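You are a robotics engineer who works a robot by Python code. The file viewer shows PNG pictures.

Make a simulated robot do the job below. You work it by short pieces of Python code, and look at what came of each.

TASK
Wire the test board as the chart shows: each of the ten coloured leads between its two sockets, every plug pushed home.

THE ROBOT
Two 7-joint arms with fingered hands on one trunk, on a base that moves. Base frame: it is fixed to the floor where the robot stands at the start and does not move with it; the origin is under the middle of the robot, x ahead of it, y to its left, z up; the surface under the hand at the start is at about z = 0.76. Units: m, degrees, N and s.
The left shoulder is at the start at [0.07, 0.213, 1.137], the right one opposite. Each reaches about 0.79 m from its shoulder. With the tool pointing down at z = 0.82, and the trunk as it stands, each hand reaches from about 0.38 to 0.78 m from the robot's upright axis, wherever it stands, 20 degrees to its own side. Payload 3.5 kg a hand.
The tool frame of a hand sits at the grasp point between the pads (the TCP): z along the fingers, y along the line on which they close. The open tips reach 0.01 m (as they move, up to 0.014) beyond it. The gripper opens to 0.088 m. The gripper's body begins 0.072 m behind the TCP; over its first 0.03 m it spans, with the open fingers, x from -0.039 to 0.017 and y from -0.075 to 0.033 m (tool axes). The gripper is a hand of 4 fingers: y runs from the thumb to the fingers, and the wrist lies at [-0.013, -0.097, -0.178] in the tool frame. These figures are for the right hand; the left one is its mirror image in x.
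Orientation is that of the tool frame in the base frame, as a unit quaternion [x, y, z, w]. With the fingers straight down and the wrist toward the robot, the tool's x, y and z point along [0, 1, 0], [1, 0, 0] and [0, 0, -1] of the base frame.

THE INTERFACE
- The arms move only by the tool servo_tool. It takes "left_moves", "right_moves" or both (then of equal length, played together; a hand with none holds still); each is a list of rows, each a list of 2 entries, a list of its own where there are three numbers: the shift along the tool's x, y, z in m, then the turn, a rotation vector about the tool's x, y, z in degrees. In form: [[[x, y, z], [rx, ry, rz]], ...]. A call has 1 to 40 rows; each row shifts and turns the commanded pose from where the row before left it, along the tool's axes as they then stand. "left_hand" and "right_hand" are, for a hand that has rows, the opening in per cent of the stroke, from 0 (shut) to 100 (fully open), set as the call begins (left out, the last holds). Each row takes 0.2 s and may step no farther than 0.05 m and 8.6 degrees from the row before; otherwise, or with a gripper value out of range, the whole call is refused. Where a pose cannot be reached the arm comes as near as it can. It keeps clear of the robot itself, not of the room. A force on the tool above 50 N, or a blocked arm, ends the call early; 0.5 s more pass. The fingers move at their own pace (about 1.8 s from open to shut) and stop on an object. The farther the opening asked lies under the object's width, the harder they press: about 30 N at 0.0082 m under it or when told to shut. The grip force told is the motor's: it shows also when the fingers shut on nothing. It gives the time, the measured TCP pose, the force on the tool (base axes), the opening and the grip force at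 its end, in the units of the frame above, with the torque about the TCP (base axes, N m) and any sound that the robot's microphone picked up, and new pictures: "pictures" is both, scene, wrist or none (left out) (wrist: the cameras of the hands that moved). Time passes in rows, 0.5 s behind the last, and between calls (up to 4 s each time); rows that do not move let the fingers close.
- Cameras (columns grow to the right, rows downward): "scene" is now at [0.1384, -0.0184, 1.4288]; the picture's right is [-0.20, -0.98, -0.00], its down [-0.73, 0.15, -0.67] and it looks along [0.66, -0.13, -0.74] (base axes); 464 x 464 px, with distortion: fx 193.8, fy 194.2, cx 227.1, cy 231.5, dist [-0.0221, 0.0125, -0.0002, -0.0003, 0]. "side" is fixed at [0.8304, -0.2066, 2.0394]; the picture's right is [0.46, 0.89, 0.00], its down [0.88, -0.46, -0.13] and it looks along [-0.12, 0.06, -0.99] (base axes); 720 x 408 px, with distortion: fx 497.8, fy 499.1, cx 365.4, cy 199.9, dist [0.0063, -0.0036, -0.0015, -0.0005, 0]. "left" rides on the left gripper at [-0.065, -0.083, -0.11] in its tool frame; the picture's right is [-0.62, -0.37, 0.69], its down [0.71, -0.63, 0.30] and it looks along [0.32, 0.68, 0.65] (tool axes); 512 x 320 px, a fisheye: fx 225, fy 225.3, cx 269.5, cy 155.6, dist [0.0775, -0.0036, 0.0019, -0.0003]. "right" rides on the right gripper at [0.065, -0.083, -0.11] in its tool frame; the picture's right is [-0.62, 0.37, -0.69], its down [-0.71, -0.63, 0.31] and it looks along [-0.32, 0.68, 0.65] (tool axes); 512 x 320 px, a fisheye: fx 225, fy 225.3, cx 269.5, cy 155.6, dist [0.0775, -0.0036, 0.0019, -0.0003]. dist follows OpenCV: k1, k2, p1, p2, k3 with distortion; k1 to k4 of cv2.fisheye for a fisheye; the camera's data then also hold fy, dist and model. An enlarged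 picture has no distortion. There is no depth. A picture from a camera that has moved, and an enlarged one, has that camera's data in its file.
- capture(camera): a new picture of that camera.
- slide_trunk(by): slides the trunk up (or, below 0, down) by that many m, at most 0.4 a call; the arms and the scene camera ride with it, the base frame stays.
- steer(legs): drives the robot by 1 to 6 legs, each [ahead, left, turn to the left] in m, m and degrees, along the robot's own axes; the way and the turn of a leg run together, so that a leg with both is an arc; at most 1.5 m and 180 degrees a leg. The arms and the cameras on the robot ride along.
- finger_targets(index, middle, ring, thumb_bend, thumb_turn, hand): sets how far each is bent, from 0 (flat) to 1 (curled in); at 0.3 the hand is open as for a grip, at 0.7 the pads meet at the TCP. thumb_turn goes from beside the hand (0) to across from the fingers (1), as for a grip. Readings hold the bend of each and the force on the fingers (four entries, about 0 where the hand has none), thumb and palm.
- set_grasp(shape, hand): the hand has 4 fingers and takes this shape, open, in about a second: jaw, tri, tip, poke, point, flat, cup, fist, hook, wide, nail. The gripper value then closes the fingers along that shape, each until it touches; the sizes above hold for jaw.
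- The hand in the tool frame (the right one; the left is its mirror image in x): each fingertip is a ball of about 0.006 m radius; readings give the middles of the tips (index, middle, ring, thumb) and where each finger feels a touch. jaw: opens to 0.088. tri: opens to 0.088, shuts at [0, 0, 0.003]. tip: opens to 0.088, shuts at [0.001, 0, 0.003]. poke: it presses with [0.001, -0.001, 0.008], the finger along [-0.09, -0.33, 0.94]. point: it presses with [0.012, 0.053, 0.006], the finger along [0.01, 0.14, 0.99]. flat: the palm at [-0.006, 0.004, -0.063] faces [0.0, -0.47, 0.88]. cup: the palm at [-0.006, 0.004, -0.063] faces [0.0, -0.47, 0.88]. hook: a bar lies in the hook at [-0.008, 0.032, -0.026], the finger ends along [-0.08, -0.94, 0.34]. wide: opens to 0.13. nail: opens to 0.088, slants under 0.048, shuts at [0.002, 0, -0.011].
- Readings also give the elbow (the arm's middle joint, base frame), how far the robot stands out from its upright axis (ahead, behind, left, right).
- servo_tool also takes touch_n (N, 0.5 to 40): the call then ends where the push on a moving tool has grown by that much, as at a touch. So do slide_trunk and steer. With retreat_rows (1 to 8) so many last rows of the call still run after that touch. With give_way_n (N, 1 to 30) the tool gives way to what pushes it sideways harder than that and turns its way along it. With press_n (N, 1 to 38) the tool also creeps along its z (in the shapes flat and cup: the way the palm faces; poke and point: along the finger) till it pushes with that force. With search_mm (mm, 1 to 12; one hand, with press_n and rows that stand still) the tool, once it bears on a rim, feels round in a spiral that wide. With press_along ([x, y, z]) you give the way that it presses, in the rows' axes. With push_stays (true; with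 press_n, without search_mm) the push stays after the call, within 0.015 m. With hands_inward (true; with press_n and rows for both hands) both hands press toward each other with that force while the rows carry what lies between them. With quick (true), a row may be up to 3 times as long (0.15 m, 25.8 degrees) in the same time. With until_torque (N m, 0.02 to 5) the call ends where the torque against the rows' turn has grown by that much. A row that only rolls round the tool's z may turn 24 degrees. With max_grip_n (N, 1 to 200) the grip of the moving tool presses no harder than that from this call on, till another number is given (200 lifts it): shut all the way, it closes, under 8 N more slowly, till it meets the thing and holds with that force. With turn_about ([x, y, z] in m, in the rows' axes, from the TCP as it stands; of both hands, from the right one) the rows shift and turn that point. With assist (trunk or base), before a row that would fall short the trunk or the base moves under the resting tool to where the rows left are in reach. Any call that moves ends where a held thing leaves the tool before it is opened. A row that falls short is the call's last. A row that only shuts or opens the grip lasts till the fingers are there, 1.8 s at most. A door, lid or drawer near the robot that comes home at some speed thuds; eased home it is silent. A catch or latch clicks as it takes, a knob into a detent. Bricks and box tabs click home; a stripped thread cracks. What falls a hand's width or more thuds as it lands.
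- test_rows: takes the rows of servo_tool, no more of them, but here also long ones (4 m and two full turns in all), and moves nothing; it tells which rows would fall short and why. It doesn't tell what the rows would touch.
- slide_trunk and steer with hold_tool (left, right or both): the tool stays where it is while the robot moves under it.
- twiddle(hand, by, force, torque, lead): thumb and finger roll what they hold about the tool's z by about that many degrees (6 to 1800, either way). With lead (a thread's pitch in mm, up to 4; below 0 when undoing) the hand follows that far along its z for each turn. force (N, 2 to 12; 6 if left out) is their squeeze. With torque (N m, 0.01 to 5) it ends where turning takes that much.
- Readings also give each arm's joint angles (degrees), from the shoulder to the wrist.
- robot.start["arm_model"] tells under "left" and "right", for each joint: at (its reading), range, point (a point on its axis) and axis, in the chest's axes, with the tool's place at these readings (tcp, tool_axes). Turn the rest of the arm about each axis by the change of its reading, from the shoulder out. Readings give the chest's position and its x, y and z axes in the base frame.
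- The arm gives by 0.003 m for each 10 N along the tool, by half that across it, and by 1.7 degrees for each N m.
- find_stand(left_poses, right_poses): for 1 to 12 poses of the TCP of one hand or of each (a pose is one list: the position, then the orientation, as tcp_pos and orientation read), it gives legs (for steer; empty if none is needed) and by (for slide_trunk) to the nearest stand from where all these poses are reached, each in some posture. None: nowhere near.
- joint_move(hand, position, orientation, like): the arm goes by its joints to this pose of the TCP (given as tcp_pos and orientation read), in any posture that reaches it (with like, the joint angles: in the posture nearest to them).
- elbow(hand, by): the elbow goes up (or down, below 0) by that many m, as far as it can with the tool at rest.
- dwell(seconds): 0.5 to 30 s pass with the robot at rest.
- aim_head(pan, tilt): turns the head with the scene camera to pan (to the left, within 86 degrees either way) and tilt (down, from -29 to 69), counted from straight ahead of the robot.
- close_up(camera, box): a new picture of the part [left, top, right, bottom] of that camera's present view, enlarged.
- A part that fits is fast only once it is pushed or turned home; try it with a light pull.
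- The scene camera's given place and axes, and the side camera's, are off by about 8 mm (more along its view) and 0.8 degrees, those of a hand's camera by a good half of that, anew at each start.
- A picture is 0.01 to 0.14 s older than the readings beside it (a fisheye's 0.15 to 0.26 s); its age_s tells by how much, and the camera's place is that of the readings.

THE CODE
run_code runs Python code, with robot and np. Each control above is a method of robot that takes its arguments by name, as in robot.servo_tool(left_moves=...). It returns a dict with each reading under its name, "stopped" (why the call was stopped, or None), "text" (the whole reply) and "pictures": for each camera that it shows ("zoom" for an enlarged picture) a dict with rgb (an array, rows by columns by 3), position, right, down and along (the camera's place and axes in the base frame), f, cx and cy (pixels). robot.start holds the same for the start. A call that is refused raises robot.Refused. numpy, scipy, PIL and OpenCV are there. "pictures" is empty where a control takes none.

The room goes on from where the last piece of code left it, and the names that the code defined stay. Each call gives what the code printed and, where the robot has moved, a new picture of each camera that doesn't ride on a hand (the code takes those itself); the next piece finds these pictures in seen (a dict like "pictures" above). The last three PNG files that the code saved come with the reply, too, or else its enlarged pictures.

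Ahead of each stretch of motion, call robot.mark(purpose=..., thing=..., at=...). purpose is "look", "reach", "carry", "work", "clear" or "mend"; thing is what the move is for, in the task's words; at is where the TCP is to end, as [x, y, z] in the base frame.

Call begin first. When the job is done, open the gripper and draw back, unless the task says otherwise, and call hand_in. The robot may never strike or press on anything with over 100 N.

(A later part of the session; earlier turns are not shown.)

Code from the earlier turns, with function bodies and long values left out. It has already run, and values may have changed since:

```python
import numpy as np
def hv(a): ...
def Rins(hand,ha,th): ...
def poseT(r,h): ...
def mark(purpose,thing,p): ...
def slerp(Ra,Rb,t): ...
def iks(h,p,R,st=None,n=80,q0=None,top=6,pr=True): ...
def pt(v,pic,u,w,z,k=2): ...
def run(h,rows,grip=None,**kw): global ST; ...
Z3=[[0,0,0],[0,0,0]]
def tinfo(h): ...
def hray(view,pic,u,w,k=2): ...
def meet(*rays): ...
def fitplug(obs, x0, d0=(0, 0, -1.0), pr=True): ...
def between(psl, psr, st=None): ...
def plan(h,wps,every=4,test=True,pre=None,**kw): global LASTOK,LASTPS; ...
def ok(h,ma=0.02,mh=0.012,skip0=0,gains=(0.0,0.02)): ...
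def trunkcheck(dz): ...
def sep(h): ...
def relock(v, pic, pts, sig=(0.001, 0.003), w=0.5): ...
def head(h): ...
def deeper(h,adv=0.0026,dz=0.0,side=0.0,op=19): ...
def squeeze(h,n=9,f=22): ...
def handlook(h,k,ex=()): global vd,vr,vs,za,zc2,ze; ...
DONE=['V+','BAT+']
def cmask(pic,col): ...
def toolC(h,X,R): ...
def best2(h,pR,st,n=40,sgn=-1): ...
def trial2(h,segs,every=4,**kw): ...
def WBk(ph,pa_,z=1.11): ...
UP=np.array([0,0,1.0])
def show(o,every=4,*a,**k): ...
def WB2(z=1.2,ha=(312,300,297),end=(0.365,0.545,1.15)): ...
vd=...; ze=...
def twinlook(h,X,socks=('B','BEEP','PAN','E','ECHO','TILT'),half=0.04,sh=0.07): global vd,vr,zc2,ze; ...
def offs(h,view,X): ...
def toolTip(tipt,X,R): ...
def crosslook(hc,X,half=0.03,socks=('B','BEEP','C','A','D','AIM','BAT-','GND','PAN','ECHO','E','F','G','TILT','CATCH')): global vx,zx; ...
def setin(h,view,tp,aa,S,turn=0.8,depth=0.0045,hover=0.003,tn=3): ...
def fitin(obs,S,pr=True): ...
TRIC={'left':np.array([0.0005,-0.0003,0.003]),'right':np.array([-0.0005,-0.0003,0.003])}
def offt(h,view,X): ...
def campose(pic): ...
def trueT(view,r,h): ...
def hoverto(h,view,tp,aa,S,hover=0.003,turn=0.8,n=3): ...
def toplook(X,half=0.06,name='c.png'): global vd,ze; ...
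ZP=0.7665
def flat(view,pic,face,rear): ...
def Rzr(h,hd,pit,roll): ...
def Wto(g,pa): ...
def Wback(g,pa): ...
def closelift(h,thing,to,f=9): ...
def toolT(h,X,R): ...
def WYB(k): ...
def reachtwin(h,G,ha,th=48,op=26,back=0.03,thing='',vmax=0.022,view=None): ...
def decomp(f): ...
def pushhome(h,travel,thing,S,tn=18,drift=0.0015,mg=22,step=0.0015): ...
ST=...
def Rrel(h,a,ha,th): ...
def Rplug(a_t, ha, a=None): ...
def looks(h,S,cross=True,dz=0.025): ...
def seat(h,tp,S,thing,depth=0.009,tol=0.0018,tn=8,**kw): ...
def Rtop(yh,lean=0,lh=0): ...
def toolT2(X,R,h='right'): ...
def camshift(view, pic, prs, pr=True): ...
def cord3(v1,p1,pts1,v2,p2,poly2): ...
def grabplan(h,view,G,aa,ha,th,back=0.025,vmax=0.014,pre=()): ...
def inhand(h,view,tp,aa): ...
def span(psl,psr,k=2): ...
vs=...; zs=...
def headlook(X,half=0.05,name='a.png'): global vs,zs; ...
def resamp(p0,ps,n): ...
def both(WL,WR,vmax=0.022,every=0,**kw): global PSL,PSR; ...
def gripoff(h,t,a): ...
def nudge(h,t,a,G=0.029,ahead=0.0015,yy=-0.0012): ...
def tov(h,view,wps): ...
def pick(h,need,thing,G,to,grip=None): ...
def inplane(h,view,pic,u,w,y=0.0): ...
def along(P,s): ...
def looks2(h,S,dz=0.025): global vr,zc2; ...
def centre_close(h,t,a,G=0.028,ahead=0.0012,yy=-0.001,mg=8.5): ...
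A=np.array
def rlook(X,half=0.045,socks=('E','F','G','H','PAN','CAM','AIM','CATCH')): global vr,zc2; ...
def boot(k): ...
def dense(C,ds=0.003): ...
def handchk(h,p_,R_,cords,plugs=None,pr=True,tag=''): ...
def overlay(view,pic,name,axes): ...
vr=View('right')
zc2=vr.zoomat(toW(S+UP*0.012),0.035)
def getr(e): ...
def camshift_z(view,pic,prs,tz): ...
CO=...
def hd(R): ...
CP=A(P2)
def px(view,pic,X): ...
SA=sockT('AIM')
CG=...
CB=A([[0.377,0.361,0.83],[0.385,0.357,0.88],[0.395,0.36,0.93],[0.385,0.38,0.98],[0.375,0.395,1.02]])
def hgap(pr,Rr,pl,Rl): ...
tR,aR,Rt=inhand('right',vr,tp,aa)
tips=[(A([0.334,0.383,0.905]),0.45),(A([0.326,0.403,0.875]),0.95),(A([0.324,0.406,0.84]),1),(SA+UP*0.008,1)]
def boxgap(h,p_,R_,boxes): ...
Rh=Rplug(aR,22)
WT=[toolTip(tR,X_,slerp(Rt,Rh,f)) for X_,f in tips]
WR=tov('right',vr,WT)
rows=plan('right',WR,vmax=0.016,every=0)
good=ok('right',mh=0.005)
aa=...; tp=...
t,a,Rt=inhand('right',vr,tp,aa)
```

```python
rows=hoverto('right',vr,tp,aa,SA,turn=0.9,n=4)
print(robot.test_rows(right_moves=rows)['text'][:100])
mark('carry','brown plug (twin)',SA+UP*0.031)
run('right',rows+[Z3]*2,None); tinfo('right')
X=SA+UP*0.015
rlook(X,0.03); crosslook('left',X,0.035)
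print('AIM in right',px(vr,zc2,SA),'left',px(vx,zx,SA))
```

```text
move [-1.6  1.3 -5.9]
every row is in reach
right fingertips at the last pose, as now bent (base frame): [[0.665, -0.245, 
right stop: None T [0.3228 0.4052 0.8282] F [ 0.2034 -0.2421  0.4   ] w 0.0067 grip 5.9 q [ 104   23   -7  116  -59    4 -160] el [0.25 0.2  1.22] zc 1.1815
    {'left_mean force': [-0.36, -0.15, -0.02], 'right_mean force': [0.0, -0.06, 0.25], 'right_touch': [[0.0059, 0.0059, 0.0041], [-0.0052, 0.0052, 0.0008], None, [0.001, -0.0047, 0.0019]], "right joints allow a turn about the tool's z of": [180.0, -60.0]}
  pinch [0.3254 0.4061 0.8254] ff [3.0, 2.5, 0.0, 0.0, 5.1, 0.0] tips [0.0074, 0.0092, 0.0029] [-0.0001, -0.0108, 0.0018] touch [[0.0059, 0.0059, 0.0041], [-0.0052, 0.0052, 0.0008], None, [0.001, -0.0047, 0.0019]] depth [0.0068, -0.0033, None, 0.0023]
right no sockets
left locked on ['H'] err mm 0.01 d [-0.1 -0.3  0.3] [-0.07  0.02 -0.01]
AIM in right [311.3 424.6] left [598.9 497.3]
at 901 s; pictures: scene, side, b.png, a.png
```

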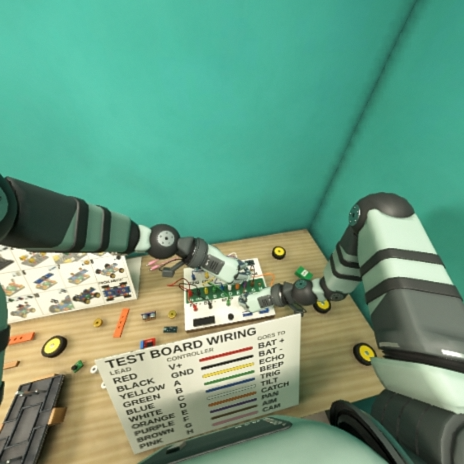

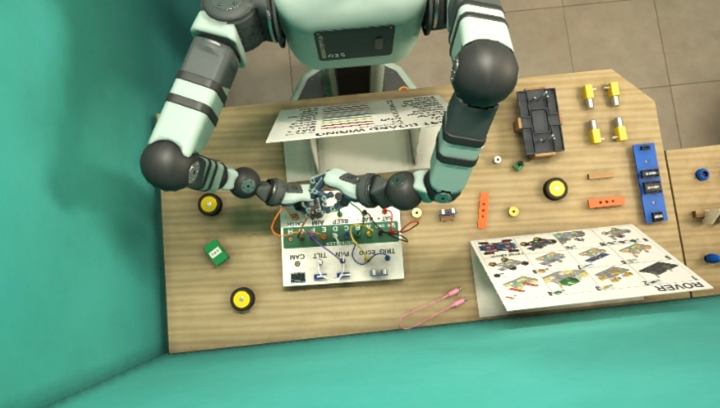

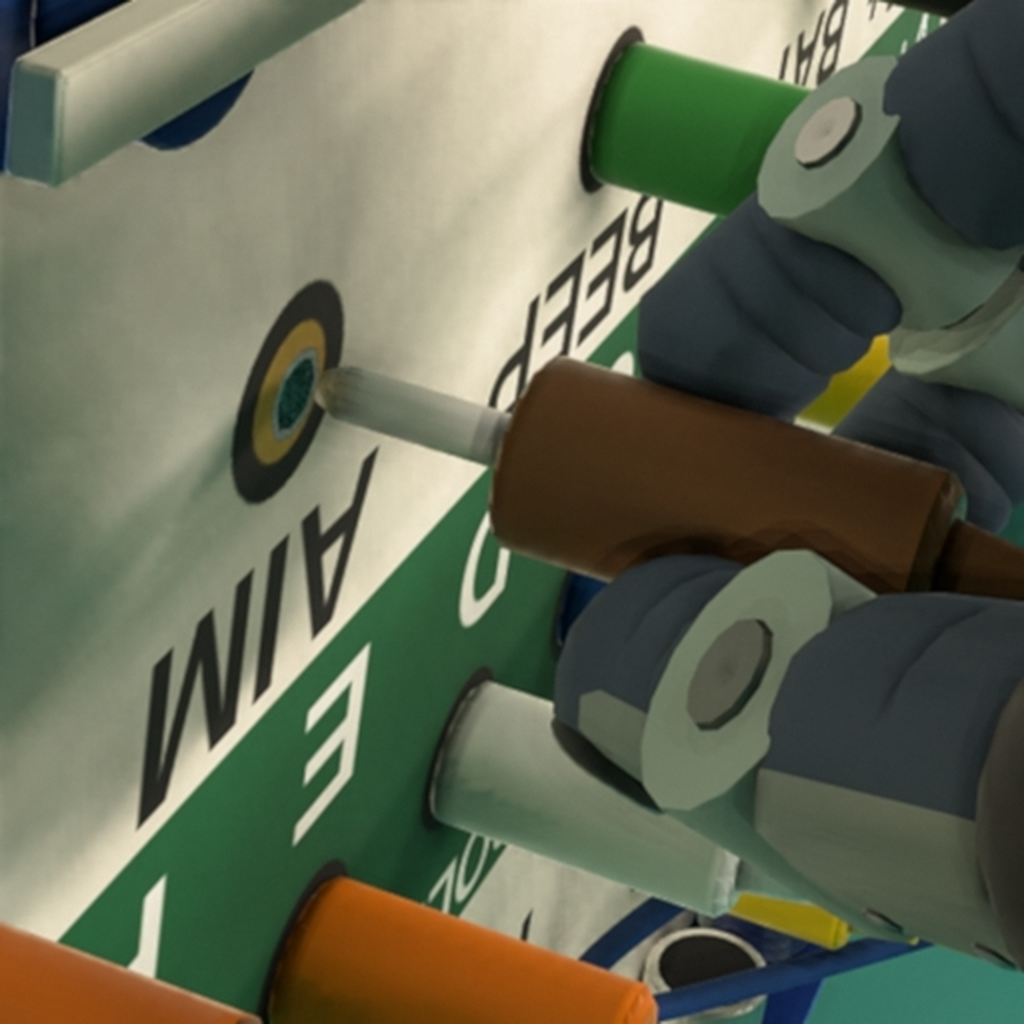

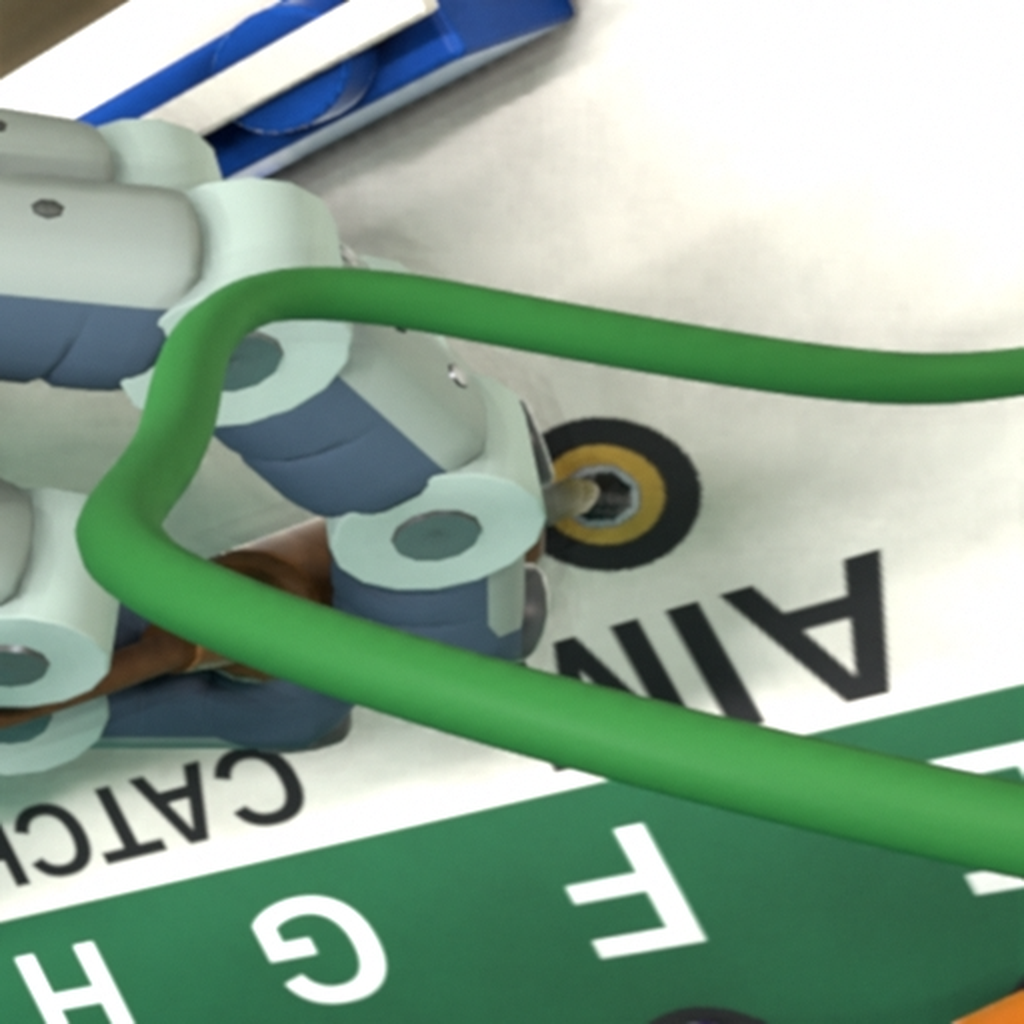

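```python
vr.d=np.r_[A([2.9,-0.6,0.7])*1e-3,np.radians([0.07,-0.07,-0.12])]
relock(vr,zc2,{'AIM':(290,392)}); relock(vx,zx,{'AIM':(606,495)})
tp,aa=fitplug([(vr,zc2,'tip',316,387),(vr,zc2,'face',522,445),(vx,zx,'tip',597,490),(vx,zx,'boot',178,638)],SA+UP*0.003)
t,a,Rt=inhand('right',vr,tp,aa)
if seat('right',tp,SA,'brown plug (twin)',depth=0.010,tol=0.0016):
    print(ST['stopped'],ST.get('heard'))
    rlook(SA+UP*0.012,0.03)
```

```text
relock right [ 1.2 -0.7  1.5] [ 0.03 -0.11 -0.09] {'AIM': [0.2, -0.1]}
relock left [-0.4 -1.2 -0.1] [0.   0.09 0.09] {'AIM': [-1.7, 0.2]}
plug tip [0.3233 0.4056 0.7991] dir [ 0.029  0.018 -0.999] tilt 2.0 heading 32 max res mm 0.16
in tool [0.0214 0.0002 0.0218] [ 0.6827 -0.0414  0.7295] th 43.2
offset mm [ 0.7 -0.7 -1.6]
right stop: None T [0.3218 0.4049 0.8185] F [-1.0577  0.2266  2.9   ] w 0.0077 grip 8.9 q [ 102   23   -6  114  -59    4 -160] el [0.25 0.2  1.21] zc 1.1815
    {'right_touch': [[0.0053, 0.0058, 0.0035], [-0.005, 0.0059, 0.0014], None, [0.0002, -0.0053, 0.0009]], "right joints allow a turn about the tool's z of": [180.0, -60.0]}
  pinch [0.3245 0.4058 0.8157] ff [4.9, 4.1, 0.0, 0.1, 7.6, 0.0] tips [0.007, 0.0092, 0.0028] [-0.0014, -0.0091, 0.0019] touch [[0.0053, 0.0058, 0.0035], [-0.005, 0.0059, 0.0014], None, [0.0002, -0.0053, 0.0009]] depth [0.0059, -0.0028, None, 0.001]
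None None
right no sockets
at 903 s; pictures: scene, side, b.png
```

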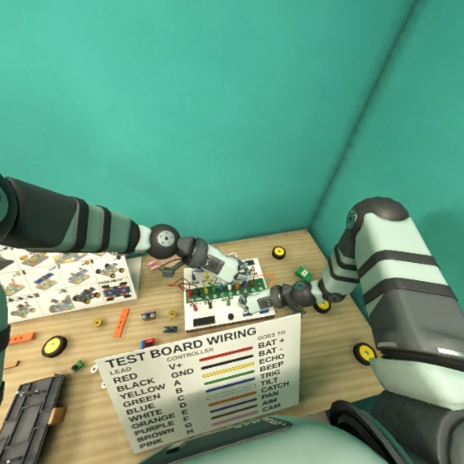

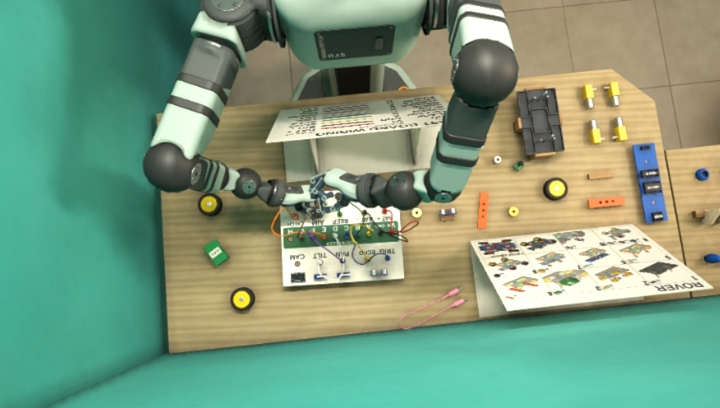

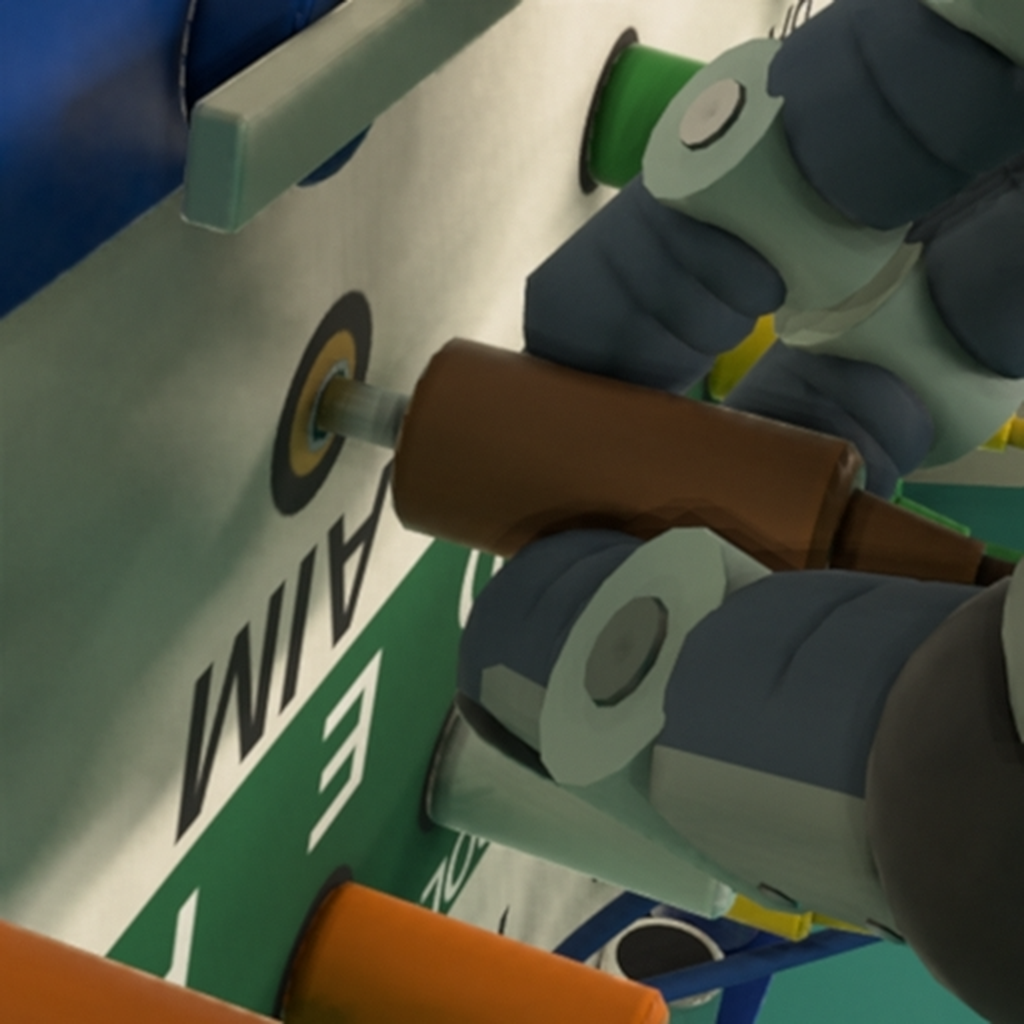

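```python
pushhome('right',0.0125,'brown plug (twin)',SA,tn=13,drift=0,mg=14)
rlook(SA+UP*0.012,0.03)
toplook(A([0.55,0.70,0.7665]),0.09,'c.png'); headlook(A([0.55,0.70,0.7665]),0.10,'a.png')
```

```text
right stop: None T [0.3235 0.4054 0.8101] F [-2.3537  1.3267 12.3   ] w 0.0056 grip 14.9 q [ 100   23   -5  112  -60    4 -160] el [0.25 0.2  1.2 ] zc 1.1828
    {'right_touch': [[0.006, 0.0064, 0.0035], [-0.0052, 0.0038, 0.0007], None, [-0.0011, -0.0047, 0.0012]], "right joints allow a turn about the tool's z of": [190.0, -60.0], 'heard': 'snap'}
HEARD snap
  pinch [0.3262 0.4063 0.8073] ff [10.0, 8.4, 0.0, 0.1, 12.8, 0.0] tips [0.007, 0.0092, 0.0028] [-0.0017, -0.0092, 0.0031] touch [[0.006, 0.0064, 0.0035], [-0.0052, 0.0038, 0.0007], None, [-0.0011, -0.0047, 0.0012]] depth [0.0064, -0.0034, None, 0.0003]
right no sockets
side locked on ['H', 'CAM'] err mm 0.03 d [ 0. -0.  0.] [-0.   -0.01  0.  ]
scene locked on ['H'] err mm 0.01 d [-0. -0. -0.] [-0.    0.02 -0.01]
at 905 s; pictures: scene, side, b.png, c.png, a.png
```

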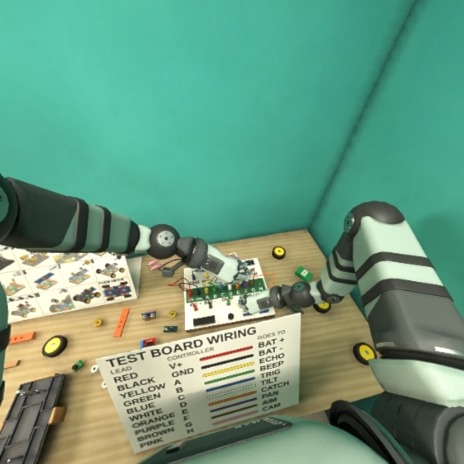

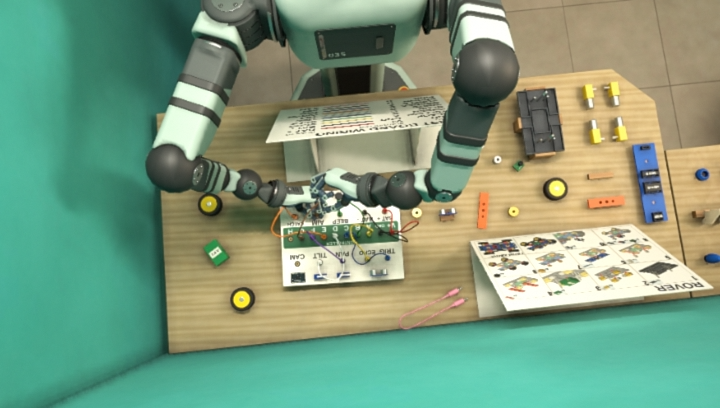

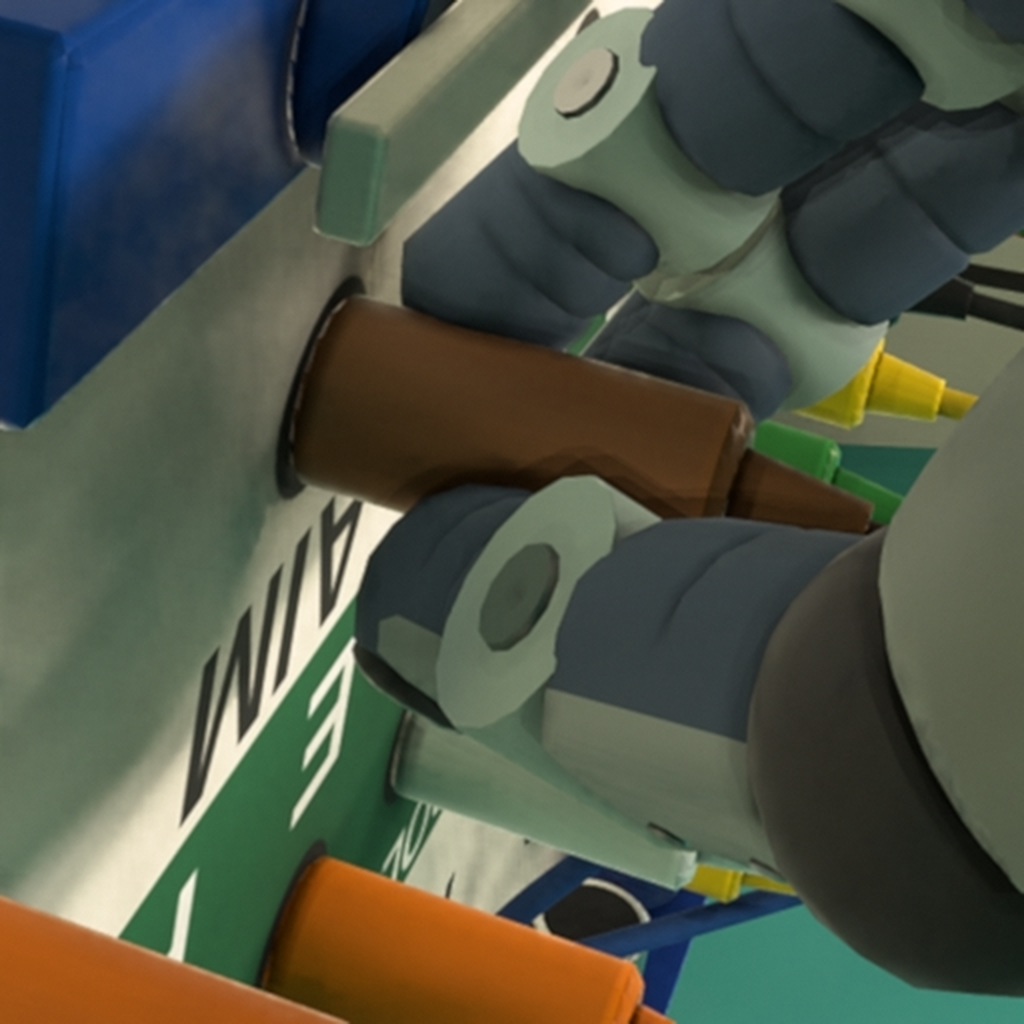

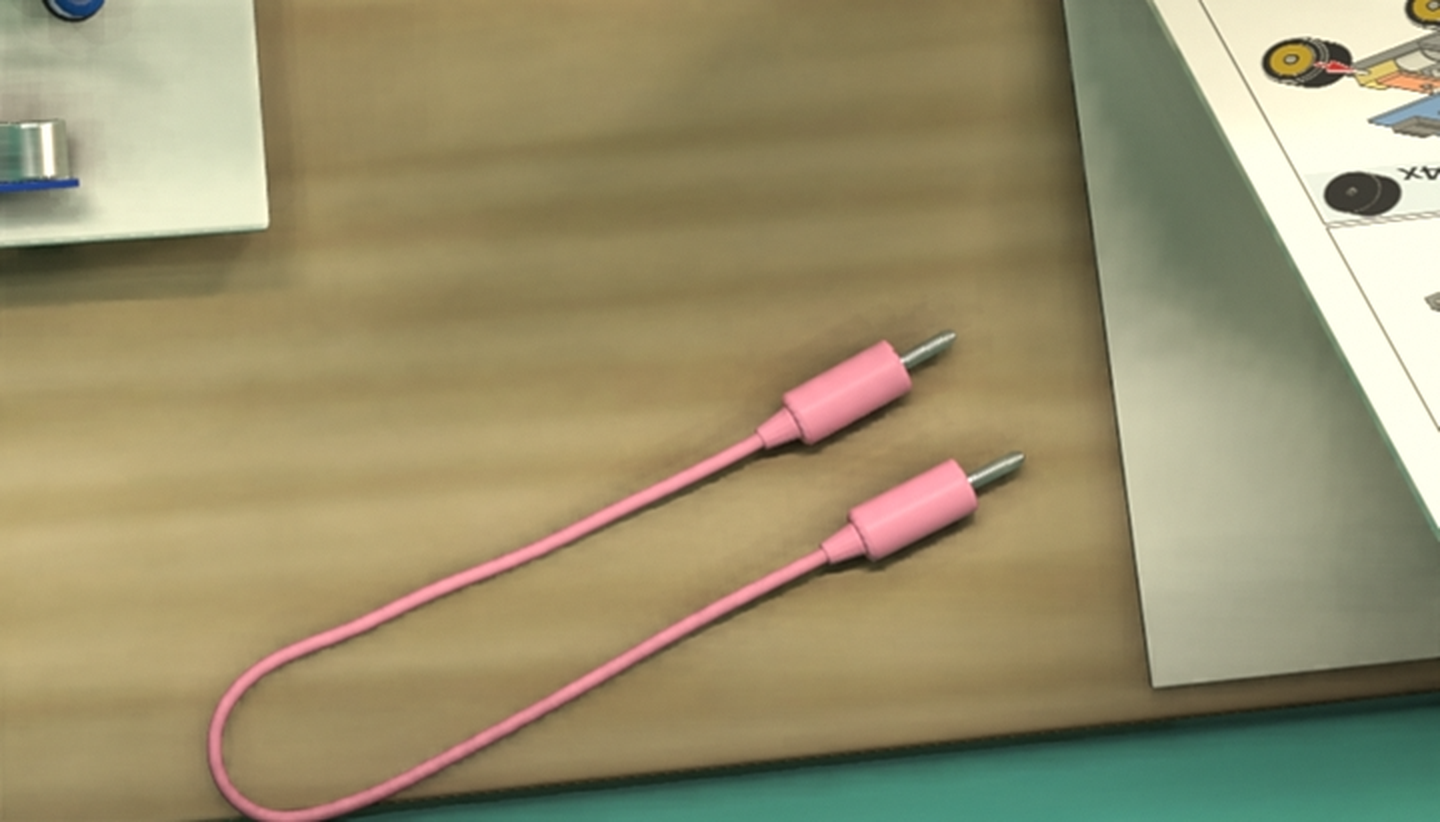

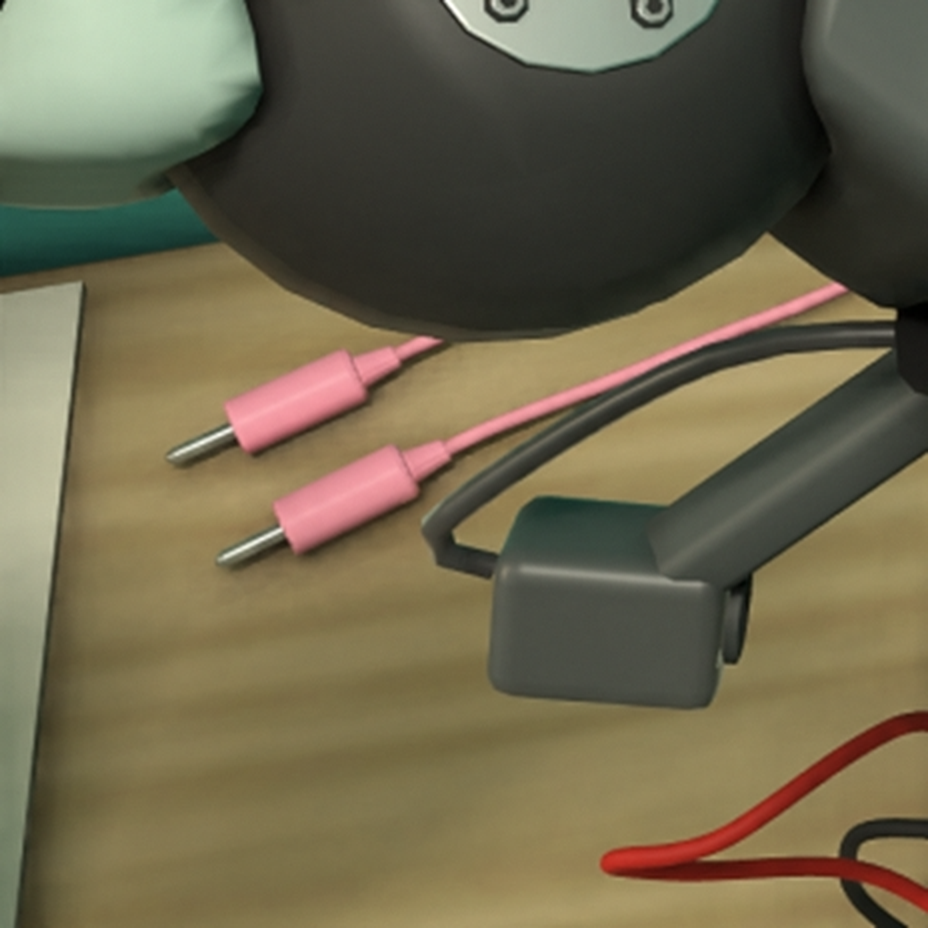

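```python
DONE.append('AIM')
k1=flat(vd,ze,(900,364),(795,418)); k2=flat(vd,ze,(966,485),(860,536))
f1=fitplug([(vd,ze,'tip',955,335),(vd,ze,'face',900,364),(vd,ze,'rear',795,418),(vd,ze,'boot',760,438),(vs,zs,'tip',218,562),(vs,zs,'face',287,526),(vs,zs,'rear',405,470),(vs,zs,'boot',449,452)],k1[0])
f2=fitplug([(vd,ze,'tip',1023,457),(vd,ze,'face',966,485),(vd,ze,'rear',860,536),(vd,ze,'boot',825,555),(vs,zs,'tip',167,459),(vs,zs,'face',238,427),(vs,zs,'rear',354,375),(vs,zs,'boot',398,356)],k2[0])
print('base plate edge',pt(vd,ze,1062,0,0.762),pt(vd,ze,1152,688,0.762),'table edge',pt(vd,ze,400,803,0.76),pt(vd,ze,1400,697,0.76))
for nm,k in (('near',k1),('far',k2)):
    G=k[0]-k[1]*0.026; yh=k[2]-90
    R=Rtop(yh,0,0); p=G-R@TRIC['left']
    print(nm,G,yh); iks('left',p,R,top=3)
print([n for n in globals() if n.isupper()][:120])
```

```text
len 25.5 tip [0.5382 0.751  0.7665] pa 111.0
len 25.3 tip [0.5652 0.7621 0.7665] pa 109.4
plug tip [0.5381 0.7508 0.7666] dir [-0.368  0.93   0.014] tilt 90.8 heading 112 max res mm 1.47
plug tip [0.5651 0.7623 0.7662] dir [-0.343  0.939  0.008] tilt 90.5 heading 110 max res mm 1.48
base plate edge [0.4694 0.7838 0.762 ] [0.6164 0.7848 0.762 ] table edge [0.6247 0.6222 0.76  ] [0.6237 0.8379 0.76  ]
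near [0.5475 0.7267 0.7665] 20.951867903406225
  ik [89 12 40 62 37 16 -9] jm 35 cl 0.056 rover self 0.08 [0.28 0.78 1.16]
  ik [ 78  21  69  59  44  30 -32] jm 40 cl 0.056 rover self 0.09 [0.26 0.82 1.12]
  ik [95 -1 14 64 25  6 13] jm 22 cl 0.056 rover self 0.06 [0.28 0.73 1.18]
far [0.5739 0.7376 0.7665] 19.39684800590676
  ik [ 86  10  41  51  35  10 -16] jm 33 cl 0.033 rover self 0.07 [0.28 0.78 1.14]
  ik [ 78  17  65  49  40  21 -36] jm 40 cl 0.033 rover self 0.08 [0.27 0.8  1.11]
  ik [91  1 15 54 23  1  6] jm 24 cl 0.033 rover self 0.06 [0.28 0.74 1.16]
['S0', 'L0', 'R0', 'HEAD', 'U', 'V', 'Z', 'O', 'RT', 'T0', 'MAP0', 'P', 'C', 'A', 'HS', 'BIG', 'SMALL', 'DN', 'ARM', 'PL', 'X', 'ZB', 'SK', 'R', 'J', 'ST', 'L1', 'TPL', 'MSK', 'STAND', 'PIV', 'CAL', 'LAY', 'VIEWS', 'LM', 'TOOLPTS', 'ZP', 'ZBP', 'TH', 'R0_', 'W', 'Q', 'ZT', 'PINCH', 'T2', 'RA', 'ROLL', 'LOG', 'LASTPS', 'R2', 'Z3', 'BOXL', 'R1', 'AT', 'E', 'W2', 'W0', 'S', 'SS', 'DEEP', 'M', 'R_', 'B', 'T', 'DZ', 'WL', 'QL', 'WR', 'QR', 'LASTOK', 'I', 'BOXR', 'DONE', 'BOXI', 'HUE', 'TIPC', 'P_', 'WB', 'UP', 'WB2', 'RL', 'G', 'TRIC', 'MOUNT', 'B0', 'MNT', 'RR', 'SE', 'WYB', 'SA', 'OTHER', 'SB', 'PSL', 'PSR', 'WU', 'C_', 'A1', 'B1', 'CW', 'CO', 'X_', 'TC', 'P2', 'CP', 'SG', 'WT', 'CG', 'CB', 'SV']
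at 905 s; pictures: none, as the robot has not moved
```

```python
X=A([0.35,0.385,0.89])
toplook(X,0.07,'b.png'); headlook(X,0.09,'c.png'); crosslook('left',X,0.09)
```

```text
side locked on ['CAM', 'H'] err mm 0.16 d [0.  0.  0.1] [-0.    0.    0.02]
scene locked on ['H'] err mm 0.00 d [-0.  0. -0.] [0. 0. 0.]
left locked on ['H', 'CAM'] err mm 0.28 d [ 0.  -0.8  0.4] [-0.17 -0.   -0.  ]
at 905 s; pictures: b.png, c.png, a.png
```

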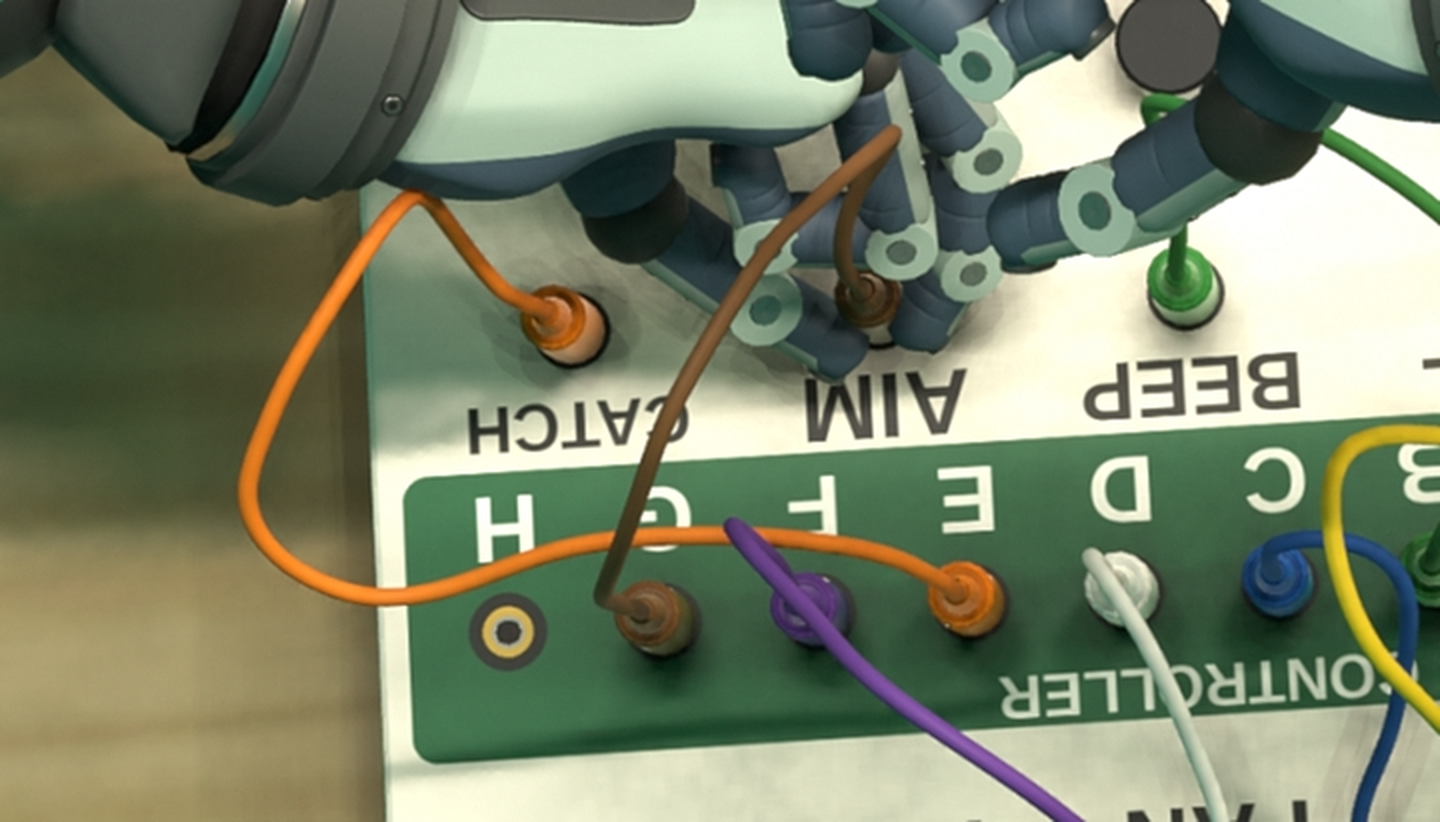

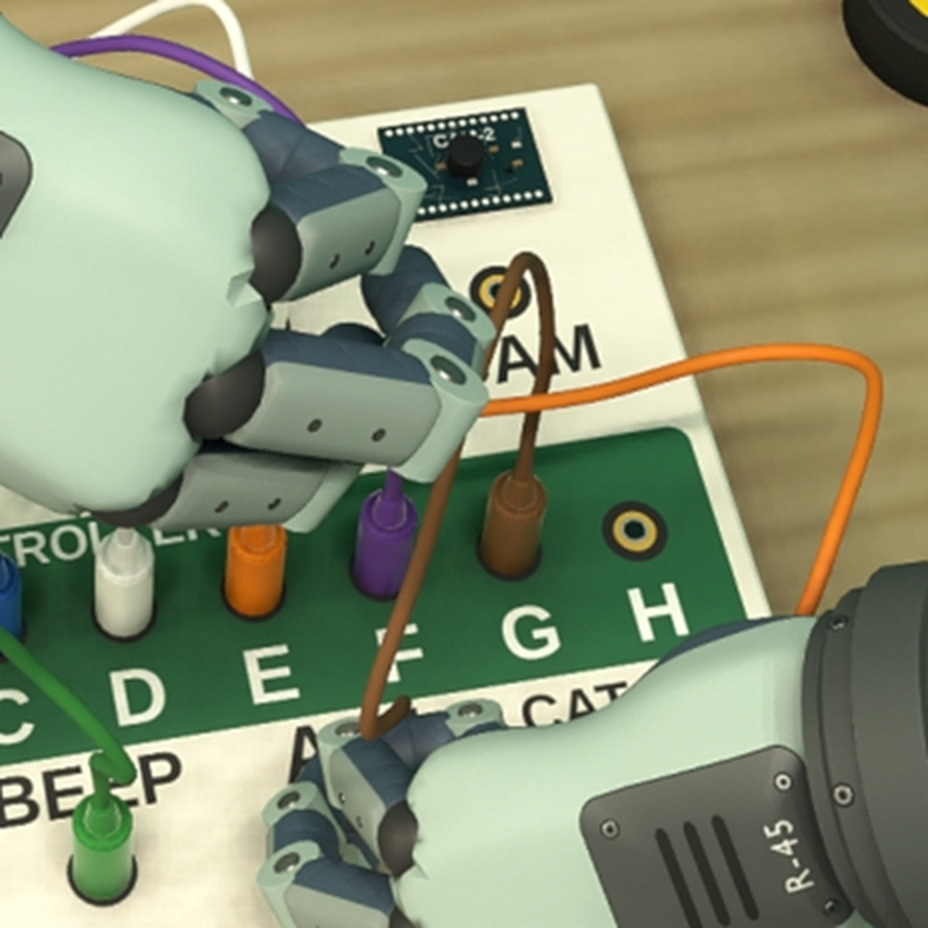

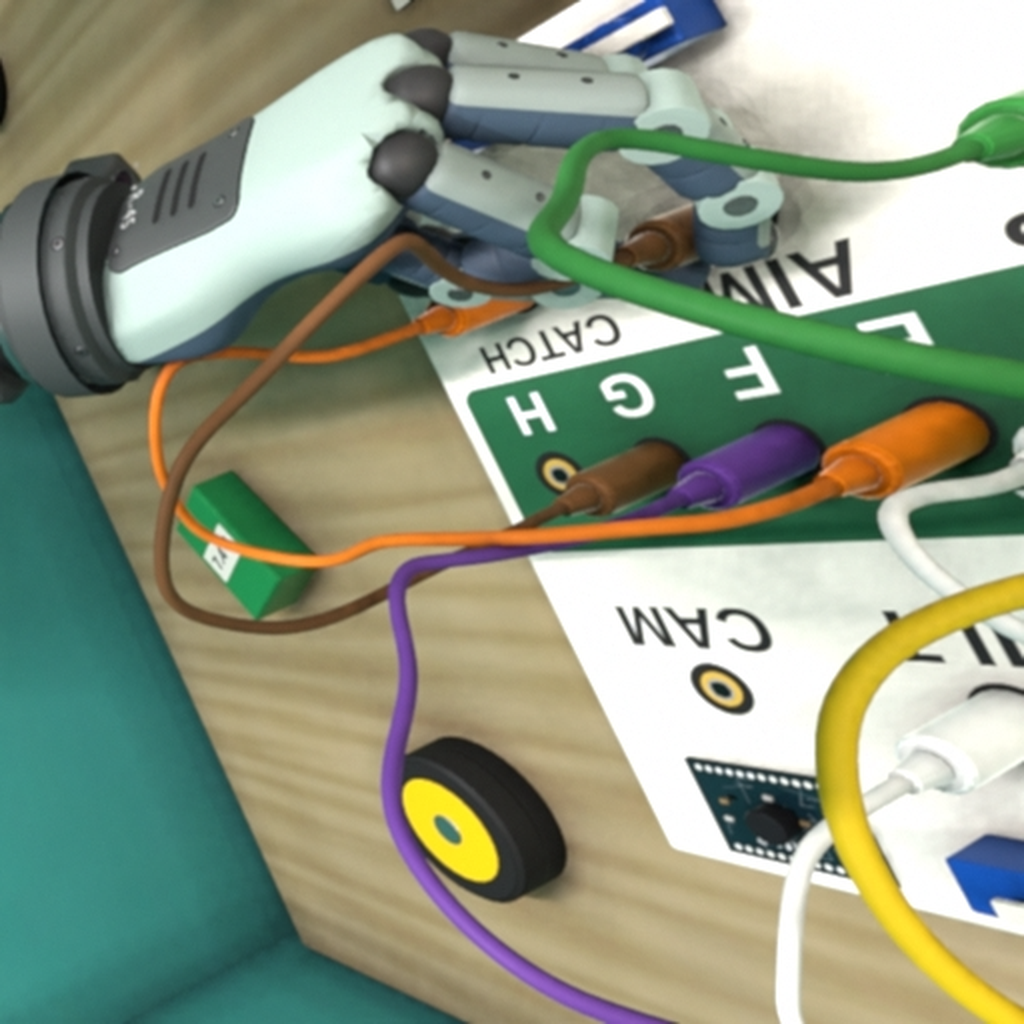

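```python
bl=[(565,505),(510,535),(430,574),(350,608),(270,627),(200,619),(166,585),(166,525),(185,462),(230,405),(290,345),(350,285),(405,242),(435,258),(470,285),(520,289),(570,278),(622,258)]
bt=[(632,607),(603,600),(610,565),(635,510),(665,430),(700,355),(750,275),(800,215),(850,172),(895,133),(880,160),(855,200),(843,240),(853,285)]
for a_,b_ in ((bl[:13],bt[:11]),(bl[13:],bt[9:])):
    P=cord3(vx,zx,a_,vd,ze,b_)
    CB=P if a_[0]==bl[0] else np.vstack([CB,P])
```

```text
(565, 505) [632. 607.] [0.3759 0.36   0.829 ] 1.1
(510, 535) [632. 607.] [0.3768 0.3623 0.8498] 0.1
(430, 574) [613. 603.] [0.3773 0.3624 0.8752] 0.0
(350, 608) [606. 587.] [0.3761 0.3645 0.9006] 0.0
(270, 627) [620. 544.] [0.3711 0.3705 0.9254] 0.1
(200, 619) [649. 473.] [0.3616 0.3784 0.9449] 0.1
(166, 585) [678. 401.] [0.3513 0.385  0.9524] 0.1
(166, 525) [721. 322.] [0.3392 0.3925 0.9509] 0.1
(185, 462) [768. 253.] [0.3284 0.4005 0.9459] 0.0
(230, 405) [801. 214.] [0.3212 0.4053 0.9346] 0.0
(290, 345) [841. 180.] [0.3146 0.411  0.9209] 0.0
(350, 285) [888. 145.] [0.3082 0.4182 0.9089] 0.0
(405, 242) [895. 133.] [0.3041 0.4183 0.8931] 0.1
(435, 258) [874. 170.] [0.3089 0.4134 0.8835] 0.0
(470, 285) [848. 225.] [0.3165 0.4073 0.8726] 0.0
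(520, 289) [847. 260.] [0.3211 0.4056 0.86  ] 0.0
(570, 278) [851. 278.] [0.3229 0.4048 0.8462] 0.0
(622, 258) [853. 285.] [0.3227 0.4036 0.83  ] 0.7
at 905 s; pictures: none, as the robot has not moved
```

```python
cords={'orange':CO,'purple':CP,'green':CG,'brown':CB}
p,R=poseT(ST,'right'); print(hd(R))
Rw=Rins('right',58,52)
WR=[(p-hv(22)*0.02+UP*0.022,R),(A([0.293,0.390,0.865]),slerp(R,Rins('right',58,42),0.2)),(A([0.286,0.378,0.915]),slerp(R,Rins('right',58,42),0.55)),(A([0.30,0.355,0.97]),slerp(R,Rins('right',58,45),0.9)),(A([0.345,0.345,0.997]),Rw)]
rr=plan('right',WR,pre=[(p+UP*0.003,R)]*3,vmax=0.022,every=2); PSR=list(LASTPS); print(ok('right',skip0=4,mh=0.003))
for (p_,R_) in PSR[2:]: handchk('right',p_,R_,cords,tag='%s %s'%(np.round(p_,3),boxgap('right',p_,R_,[([0.273,0.39,0.79],[0.285,0.425,0.8165])])[0][:6]))
```

```text
zh 25 dip 45 yh 112
gain 0.0 arm 0.063 chart @5 hand -0.001 plugs @0 maxerr 0.000 end q [ 129   27  -15  100  -68  -49 -150]
   0 [0.324 0.405 0.813] q [ 100   23   -5  112  -59    3 -159] e 0.000 arm 0.072 plugs hand -0.001 plugs self 0.11
   2 [0.324 0.405 0.813] q [ 100   23   -5  112  -59    3 -159] e 0.000 arm 0.072 plugs hand -0.001 plugs self 0.11
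   4 [0.309 0.4   0.826] q [ 102   23   -8  117  -61    4 -162] e 0.000 arm 0.069 chart hand 0.009 partsN self 0.11
   6 [0.295 0.392 0.858] q [ 110   21  -14  121  -62   -3 -164] e 0.000 arm 0.065 chart hand 0.020 gus self 0.10
   8 [0.288 0.384 0.89 ] q [ 118   19  -19  123  -61  -13 -163] e 0.000 arm 0.076 chart hand 0.027 gus self 0.10
   10 [0.286 0.376 0.922] q [ 125   18  -21  122  -60  -24 -163] e 0.000 arm 0.099 chart hand 0.035 gus self 0.09
   12 [0.293 0.362 0.953] q [ 130   19  -22  118  -60  -35 -161] e 0.000 arm 0.133 chart hand 0.052 gus self 0.09
   14 [0.311 0.351 0.982] q [ 133   24  -19  111  -60  -45 -157] e 0.000 arm 0.136 wallR hand 0.069 chart self 0.10
   16 [0.341 0.345 0.996] q [ 131   30  -12  102  -59  -51 -154] e 0.000 arm 0.123 wallR hand 0.099 chart self 0.12
   17 [0.345 0.345 0.997] q [ 131   32  -10  101  -59  -52 -154] e 0.000 arm 0.122 wallR hand 0.103 chart self 0.12
gain 0.02 arm 0.063 chart @5 hand -0.001 plugs @0 maxerr 0.000 end q [ 131   32  -10  101  -59  -52 -154]
18 rows: every row is in reach
True
[0.324 0.405 0.813] 9 mm a CATCH 9 | AIM -4 | orange -5 at [0.304 0.337 0.89 ] (tool [-0.026 -0.052 -0.087]) len 21 | brown -4 at [0.322 0.405 0.85 ] (tool [-0.025  0.002 -0.027]) len 15
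[0.32  0.404 0.816] 11 mm  CATCH 12 | AIM -4 | orange 0 at [0.304 0.337 0.89 ] (tool [-0.027 -0.052 -0.082]) len 0 | brown -1 at [0.322 0.405 0.853] (tool [-0.028  0.002 -0.024]) len 9
[0.309 0.4   0.826] 13 mm  AIM 3
[0.3   0.395 0.843] 28 mm  
[0.295 0.392 0.858] 43 mm  
[0.291 0.388 0.874] 59 mm  
[0.288 0.384 0.89 ] 75 mm  
[0.286 0.381 0.906] 91 mm  
[0.286 0.376 0.922] 107 mm 
[0.289 0.369 0.938] 123 mm 
[0.293 0.362 0.953] 139 mm 
[0.299 0.356 0.968] 155 mm 
[0.311 0.351 0.982] 169 mm 
[0.328 0.347 0.99 ] 179 mm 
[0.341 0.345 0.996] 186 mm 
[0.345 0.345 0.997] 188 mm
at 905 s; pictures: scene, side
```

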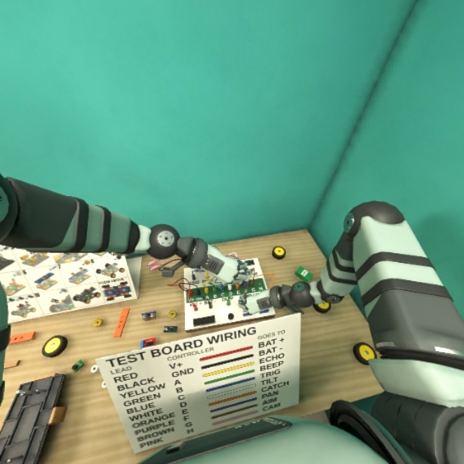

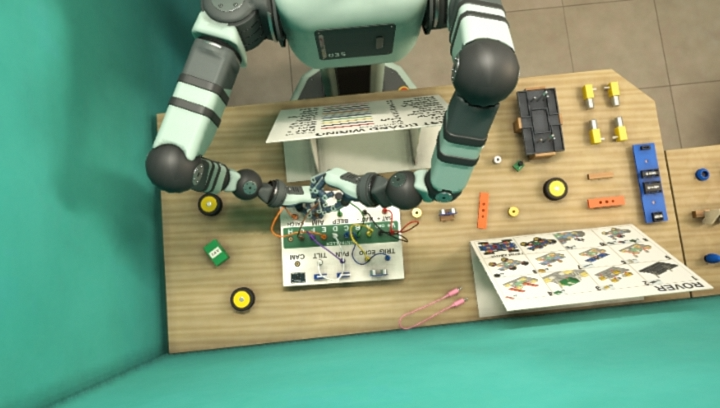

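```python
k1=((k1[0]+f1[0])/2,k1[1],k1[2]); k2=((k2[0]+f2[0])/2,k2[1],k2[2]); k1[0][2]=ZP; k2[0][2]=ZP
G=k2[0]-k2[1]*0.026; yh=k2[2]-90; Rg=Rtop(yh,0,0)
ph=G-Rg@TRIC['left']+UP*0.019
WL=[(A([0.37,0.52,1.04]),Rtop(255,40,310)),(A([0.455,0.615,1.02]),Rtop(305,26,325)),(A([0.525,0.685,0.94]),Rtop(355,10,345)),(ph+A([-0.008,-0.008,0.05]),Rtop(yh-3,1,0)),(ph,Rg)]
rl=plan('left',WL,vmax=0.035,every=2); PSL=list(LASTPS); print(ok('left'))
print(between(PSL,PSR))
for yh2,ln,lh in ((320,45,300),(340,45,300),(300,45,295)):
    R_=Rtop(yh2,ln,lh); print(yh2,'pin dir',np.round(R_[:,0],2))
    iks('left',A([0.45,0.46,1.25]),R_,top=2); iks('left',A([0.42,0.41,1.0]),R_,top=2)
```

```text
gain 0.0 arm 0.038 rover @29 hand 0.012 rover @29 maxerr 0.000 end q [95 -1 10 58 21  0 11]
   0 [0.321 0.442 1.032] q [ 136   -4   14  109  -54  -15 -128] e 0.000 arm 0.162 chart hand 0.088 chart self 0.02
   2 [0.334 0.465 1.036] q [ 134    5   17  112  -48  -15 -124] e 0.000 arm 0.163 chart hand 0.104 chart self 0.05
   4 [0.35  0.491 1.039] q [ 132   15   19  114  -42  -14 -118] e 0.000 arm 0.163 chart hand 0.105 chart self 0.07
   6 [0.369 0.518 1.04 ] q [ 131   23   21  115  -37  -12 -112] e 0.000 arm 0.159 chart hand 0.099 chart self 0.09
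   8 [0.39  0.545 1.038] q [ 130   29   22  116  -32   -8 -105] e 0.000 arm 0.155 chart hand 0.097 chart self 0.11
   10 [0.412 0.57  1.034] q [130  33  24 116 -26  -3 -97] e 0.000 arm 0.157 chart hand 0.100 chart self 0.12
   12 [0.434 0.594 1.028] q [130  36  25 115 -20   3 -88] e 0.000 arm 0.162 chart hand 0.109 chart self 0.12
   14 [0.457 0.617 1.019] q [130  37  27 114 -12   8 -77] e 0.000 arm 0.168 chart hand 0.123 chart self 0.12
   16 [0.476 0.636 1.006] q [128  36  30 112  -3  14 -65] e 0.000 arm 0.167 chart hand 0.136 wallB self 0.12
   18 [0.493 0.653 0.988] q [126  33  33 110   7  19 -52] e 0.000 arm 0.164 chart hand 0.109 rover self 0.12
   20 [0.509 0.669 0.965] q [122  30  36 105  17  23 -38] e 0.000 arm 0.161 chart hand 0.083 rover self 0.11
   22 [0.527 0.687 0.936] q [117  25  38  97  27  22 -26] e 0.000 arm 0.147 rover hand 0.053 rover self 0.10
   24 [0.546 0.707 0.9  ] q [110  21  40  86  34  18 -18] e 0.000 arm 0.112 rover hand 0.032 rover self 0.09
   26 [0.563 0.726 0.852] q [101  16  40  72  37  13 -14] e 0.000 arm 0.073 rover hand 0.022 rover self 0.09
   28 [0.573 0.736 0.797] q [ 91  12  39  57  36  10 -14] e 0.000 arm 0.041 rover hand 0.013 rover self 0.08
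   29 [0.574 0.737 0.789] q [ 89  11  39  55  35  10 -14] e 0.000 arm 0.038 rover hand 0.012 rover self 0.08
gain 0.02 arm 0.038 rover @29 hand 0.012 rover @29 maxerr 0.000 end q [ 89  11  39  55  35  10 -14]
30 rows: every row is in reach
True
arms apart 0.124 @0
0.12386568559027838
320 pin dir [ 0.69  0.68 -0.24]
  ik [111  34  94 107  29  18 -49] jm 37 cl 0.154 chart self 0.11 [0.23 0.88 1.28]
  ik [137  28  59 108   6  15 -34] jm 33 cl 0.174 chart self 0.09 [0.18 0.86 1.37]
  ik [ 86  24  66 109 -19  37 -83] jm 35 cl 0.079 chart self 0.10 [0.26 0.84 1.15]
  ik [103  14  44 109 -32  41 -68] jm 35 cl 0.089 chart self 0.08 [0.27 0.8  1.23]
340 pin dir [ 0.44  0.78 -0.45]
  ik [136  26  69 109  29  22  -9] jm 34 cl 0.174 chart self 0.09 [0.19 0.85 1.37]
  ik [106  27 109 107  54  31 -26] jm 30 cl 0.143 chart self 0.10 [0.25 0.85 1.27]
  ik [ 80  23  76 112 -10  54 -69] jm 32 cl 0.066 chart self 0.10 [0.26 0.83 1.13]
  ik [ 99  15  56 112 -12  55 -47] jm 32 cl 0.071 chart self 0.08 [0.28 0.8  1.21]
300 pin dir [ 0.88  0.48 -0.06]
  ik [ 98  33 110 100  31   2 -76] jm 37 cl 0.133 chart self 0.12 [0.24 0.88 1.23]
  ik [134  29  55 101  -9  -1 -52] jm 36 cl 0.172 chart self 0.10 [0.19 0.87 1.36]
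  ik [103  16  42 102 -36  20 -80] jm 39 cl 0.113 chart self 0.09 [0.27 0.81 1.23]
  ik [  72   29   87  104   -3   14 -103] jm 40 cl 0.063 chart self 0.11 [0.24 0.86 1.1 ]
at 905 s; pictures: scene, side
```

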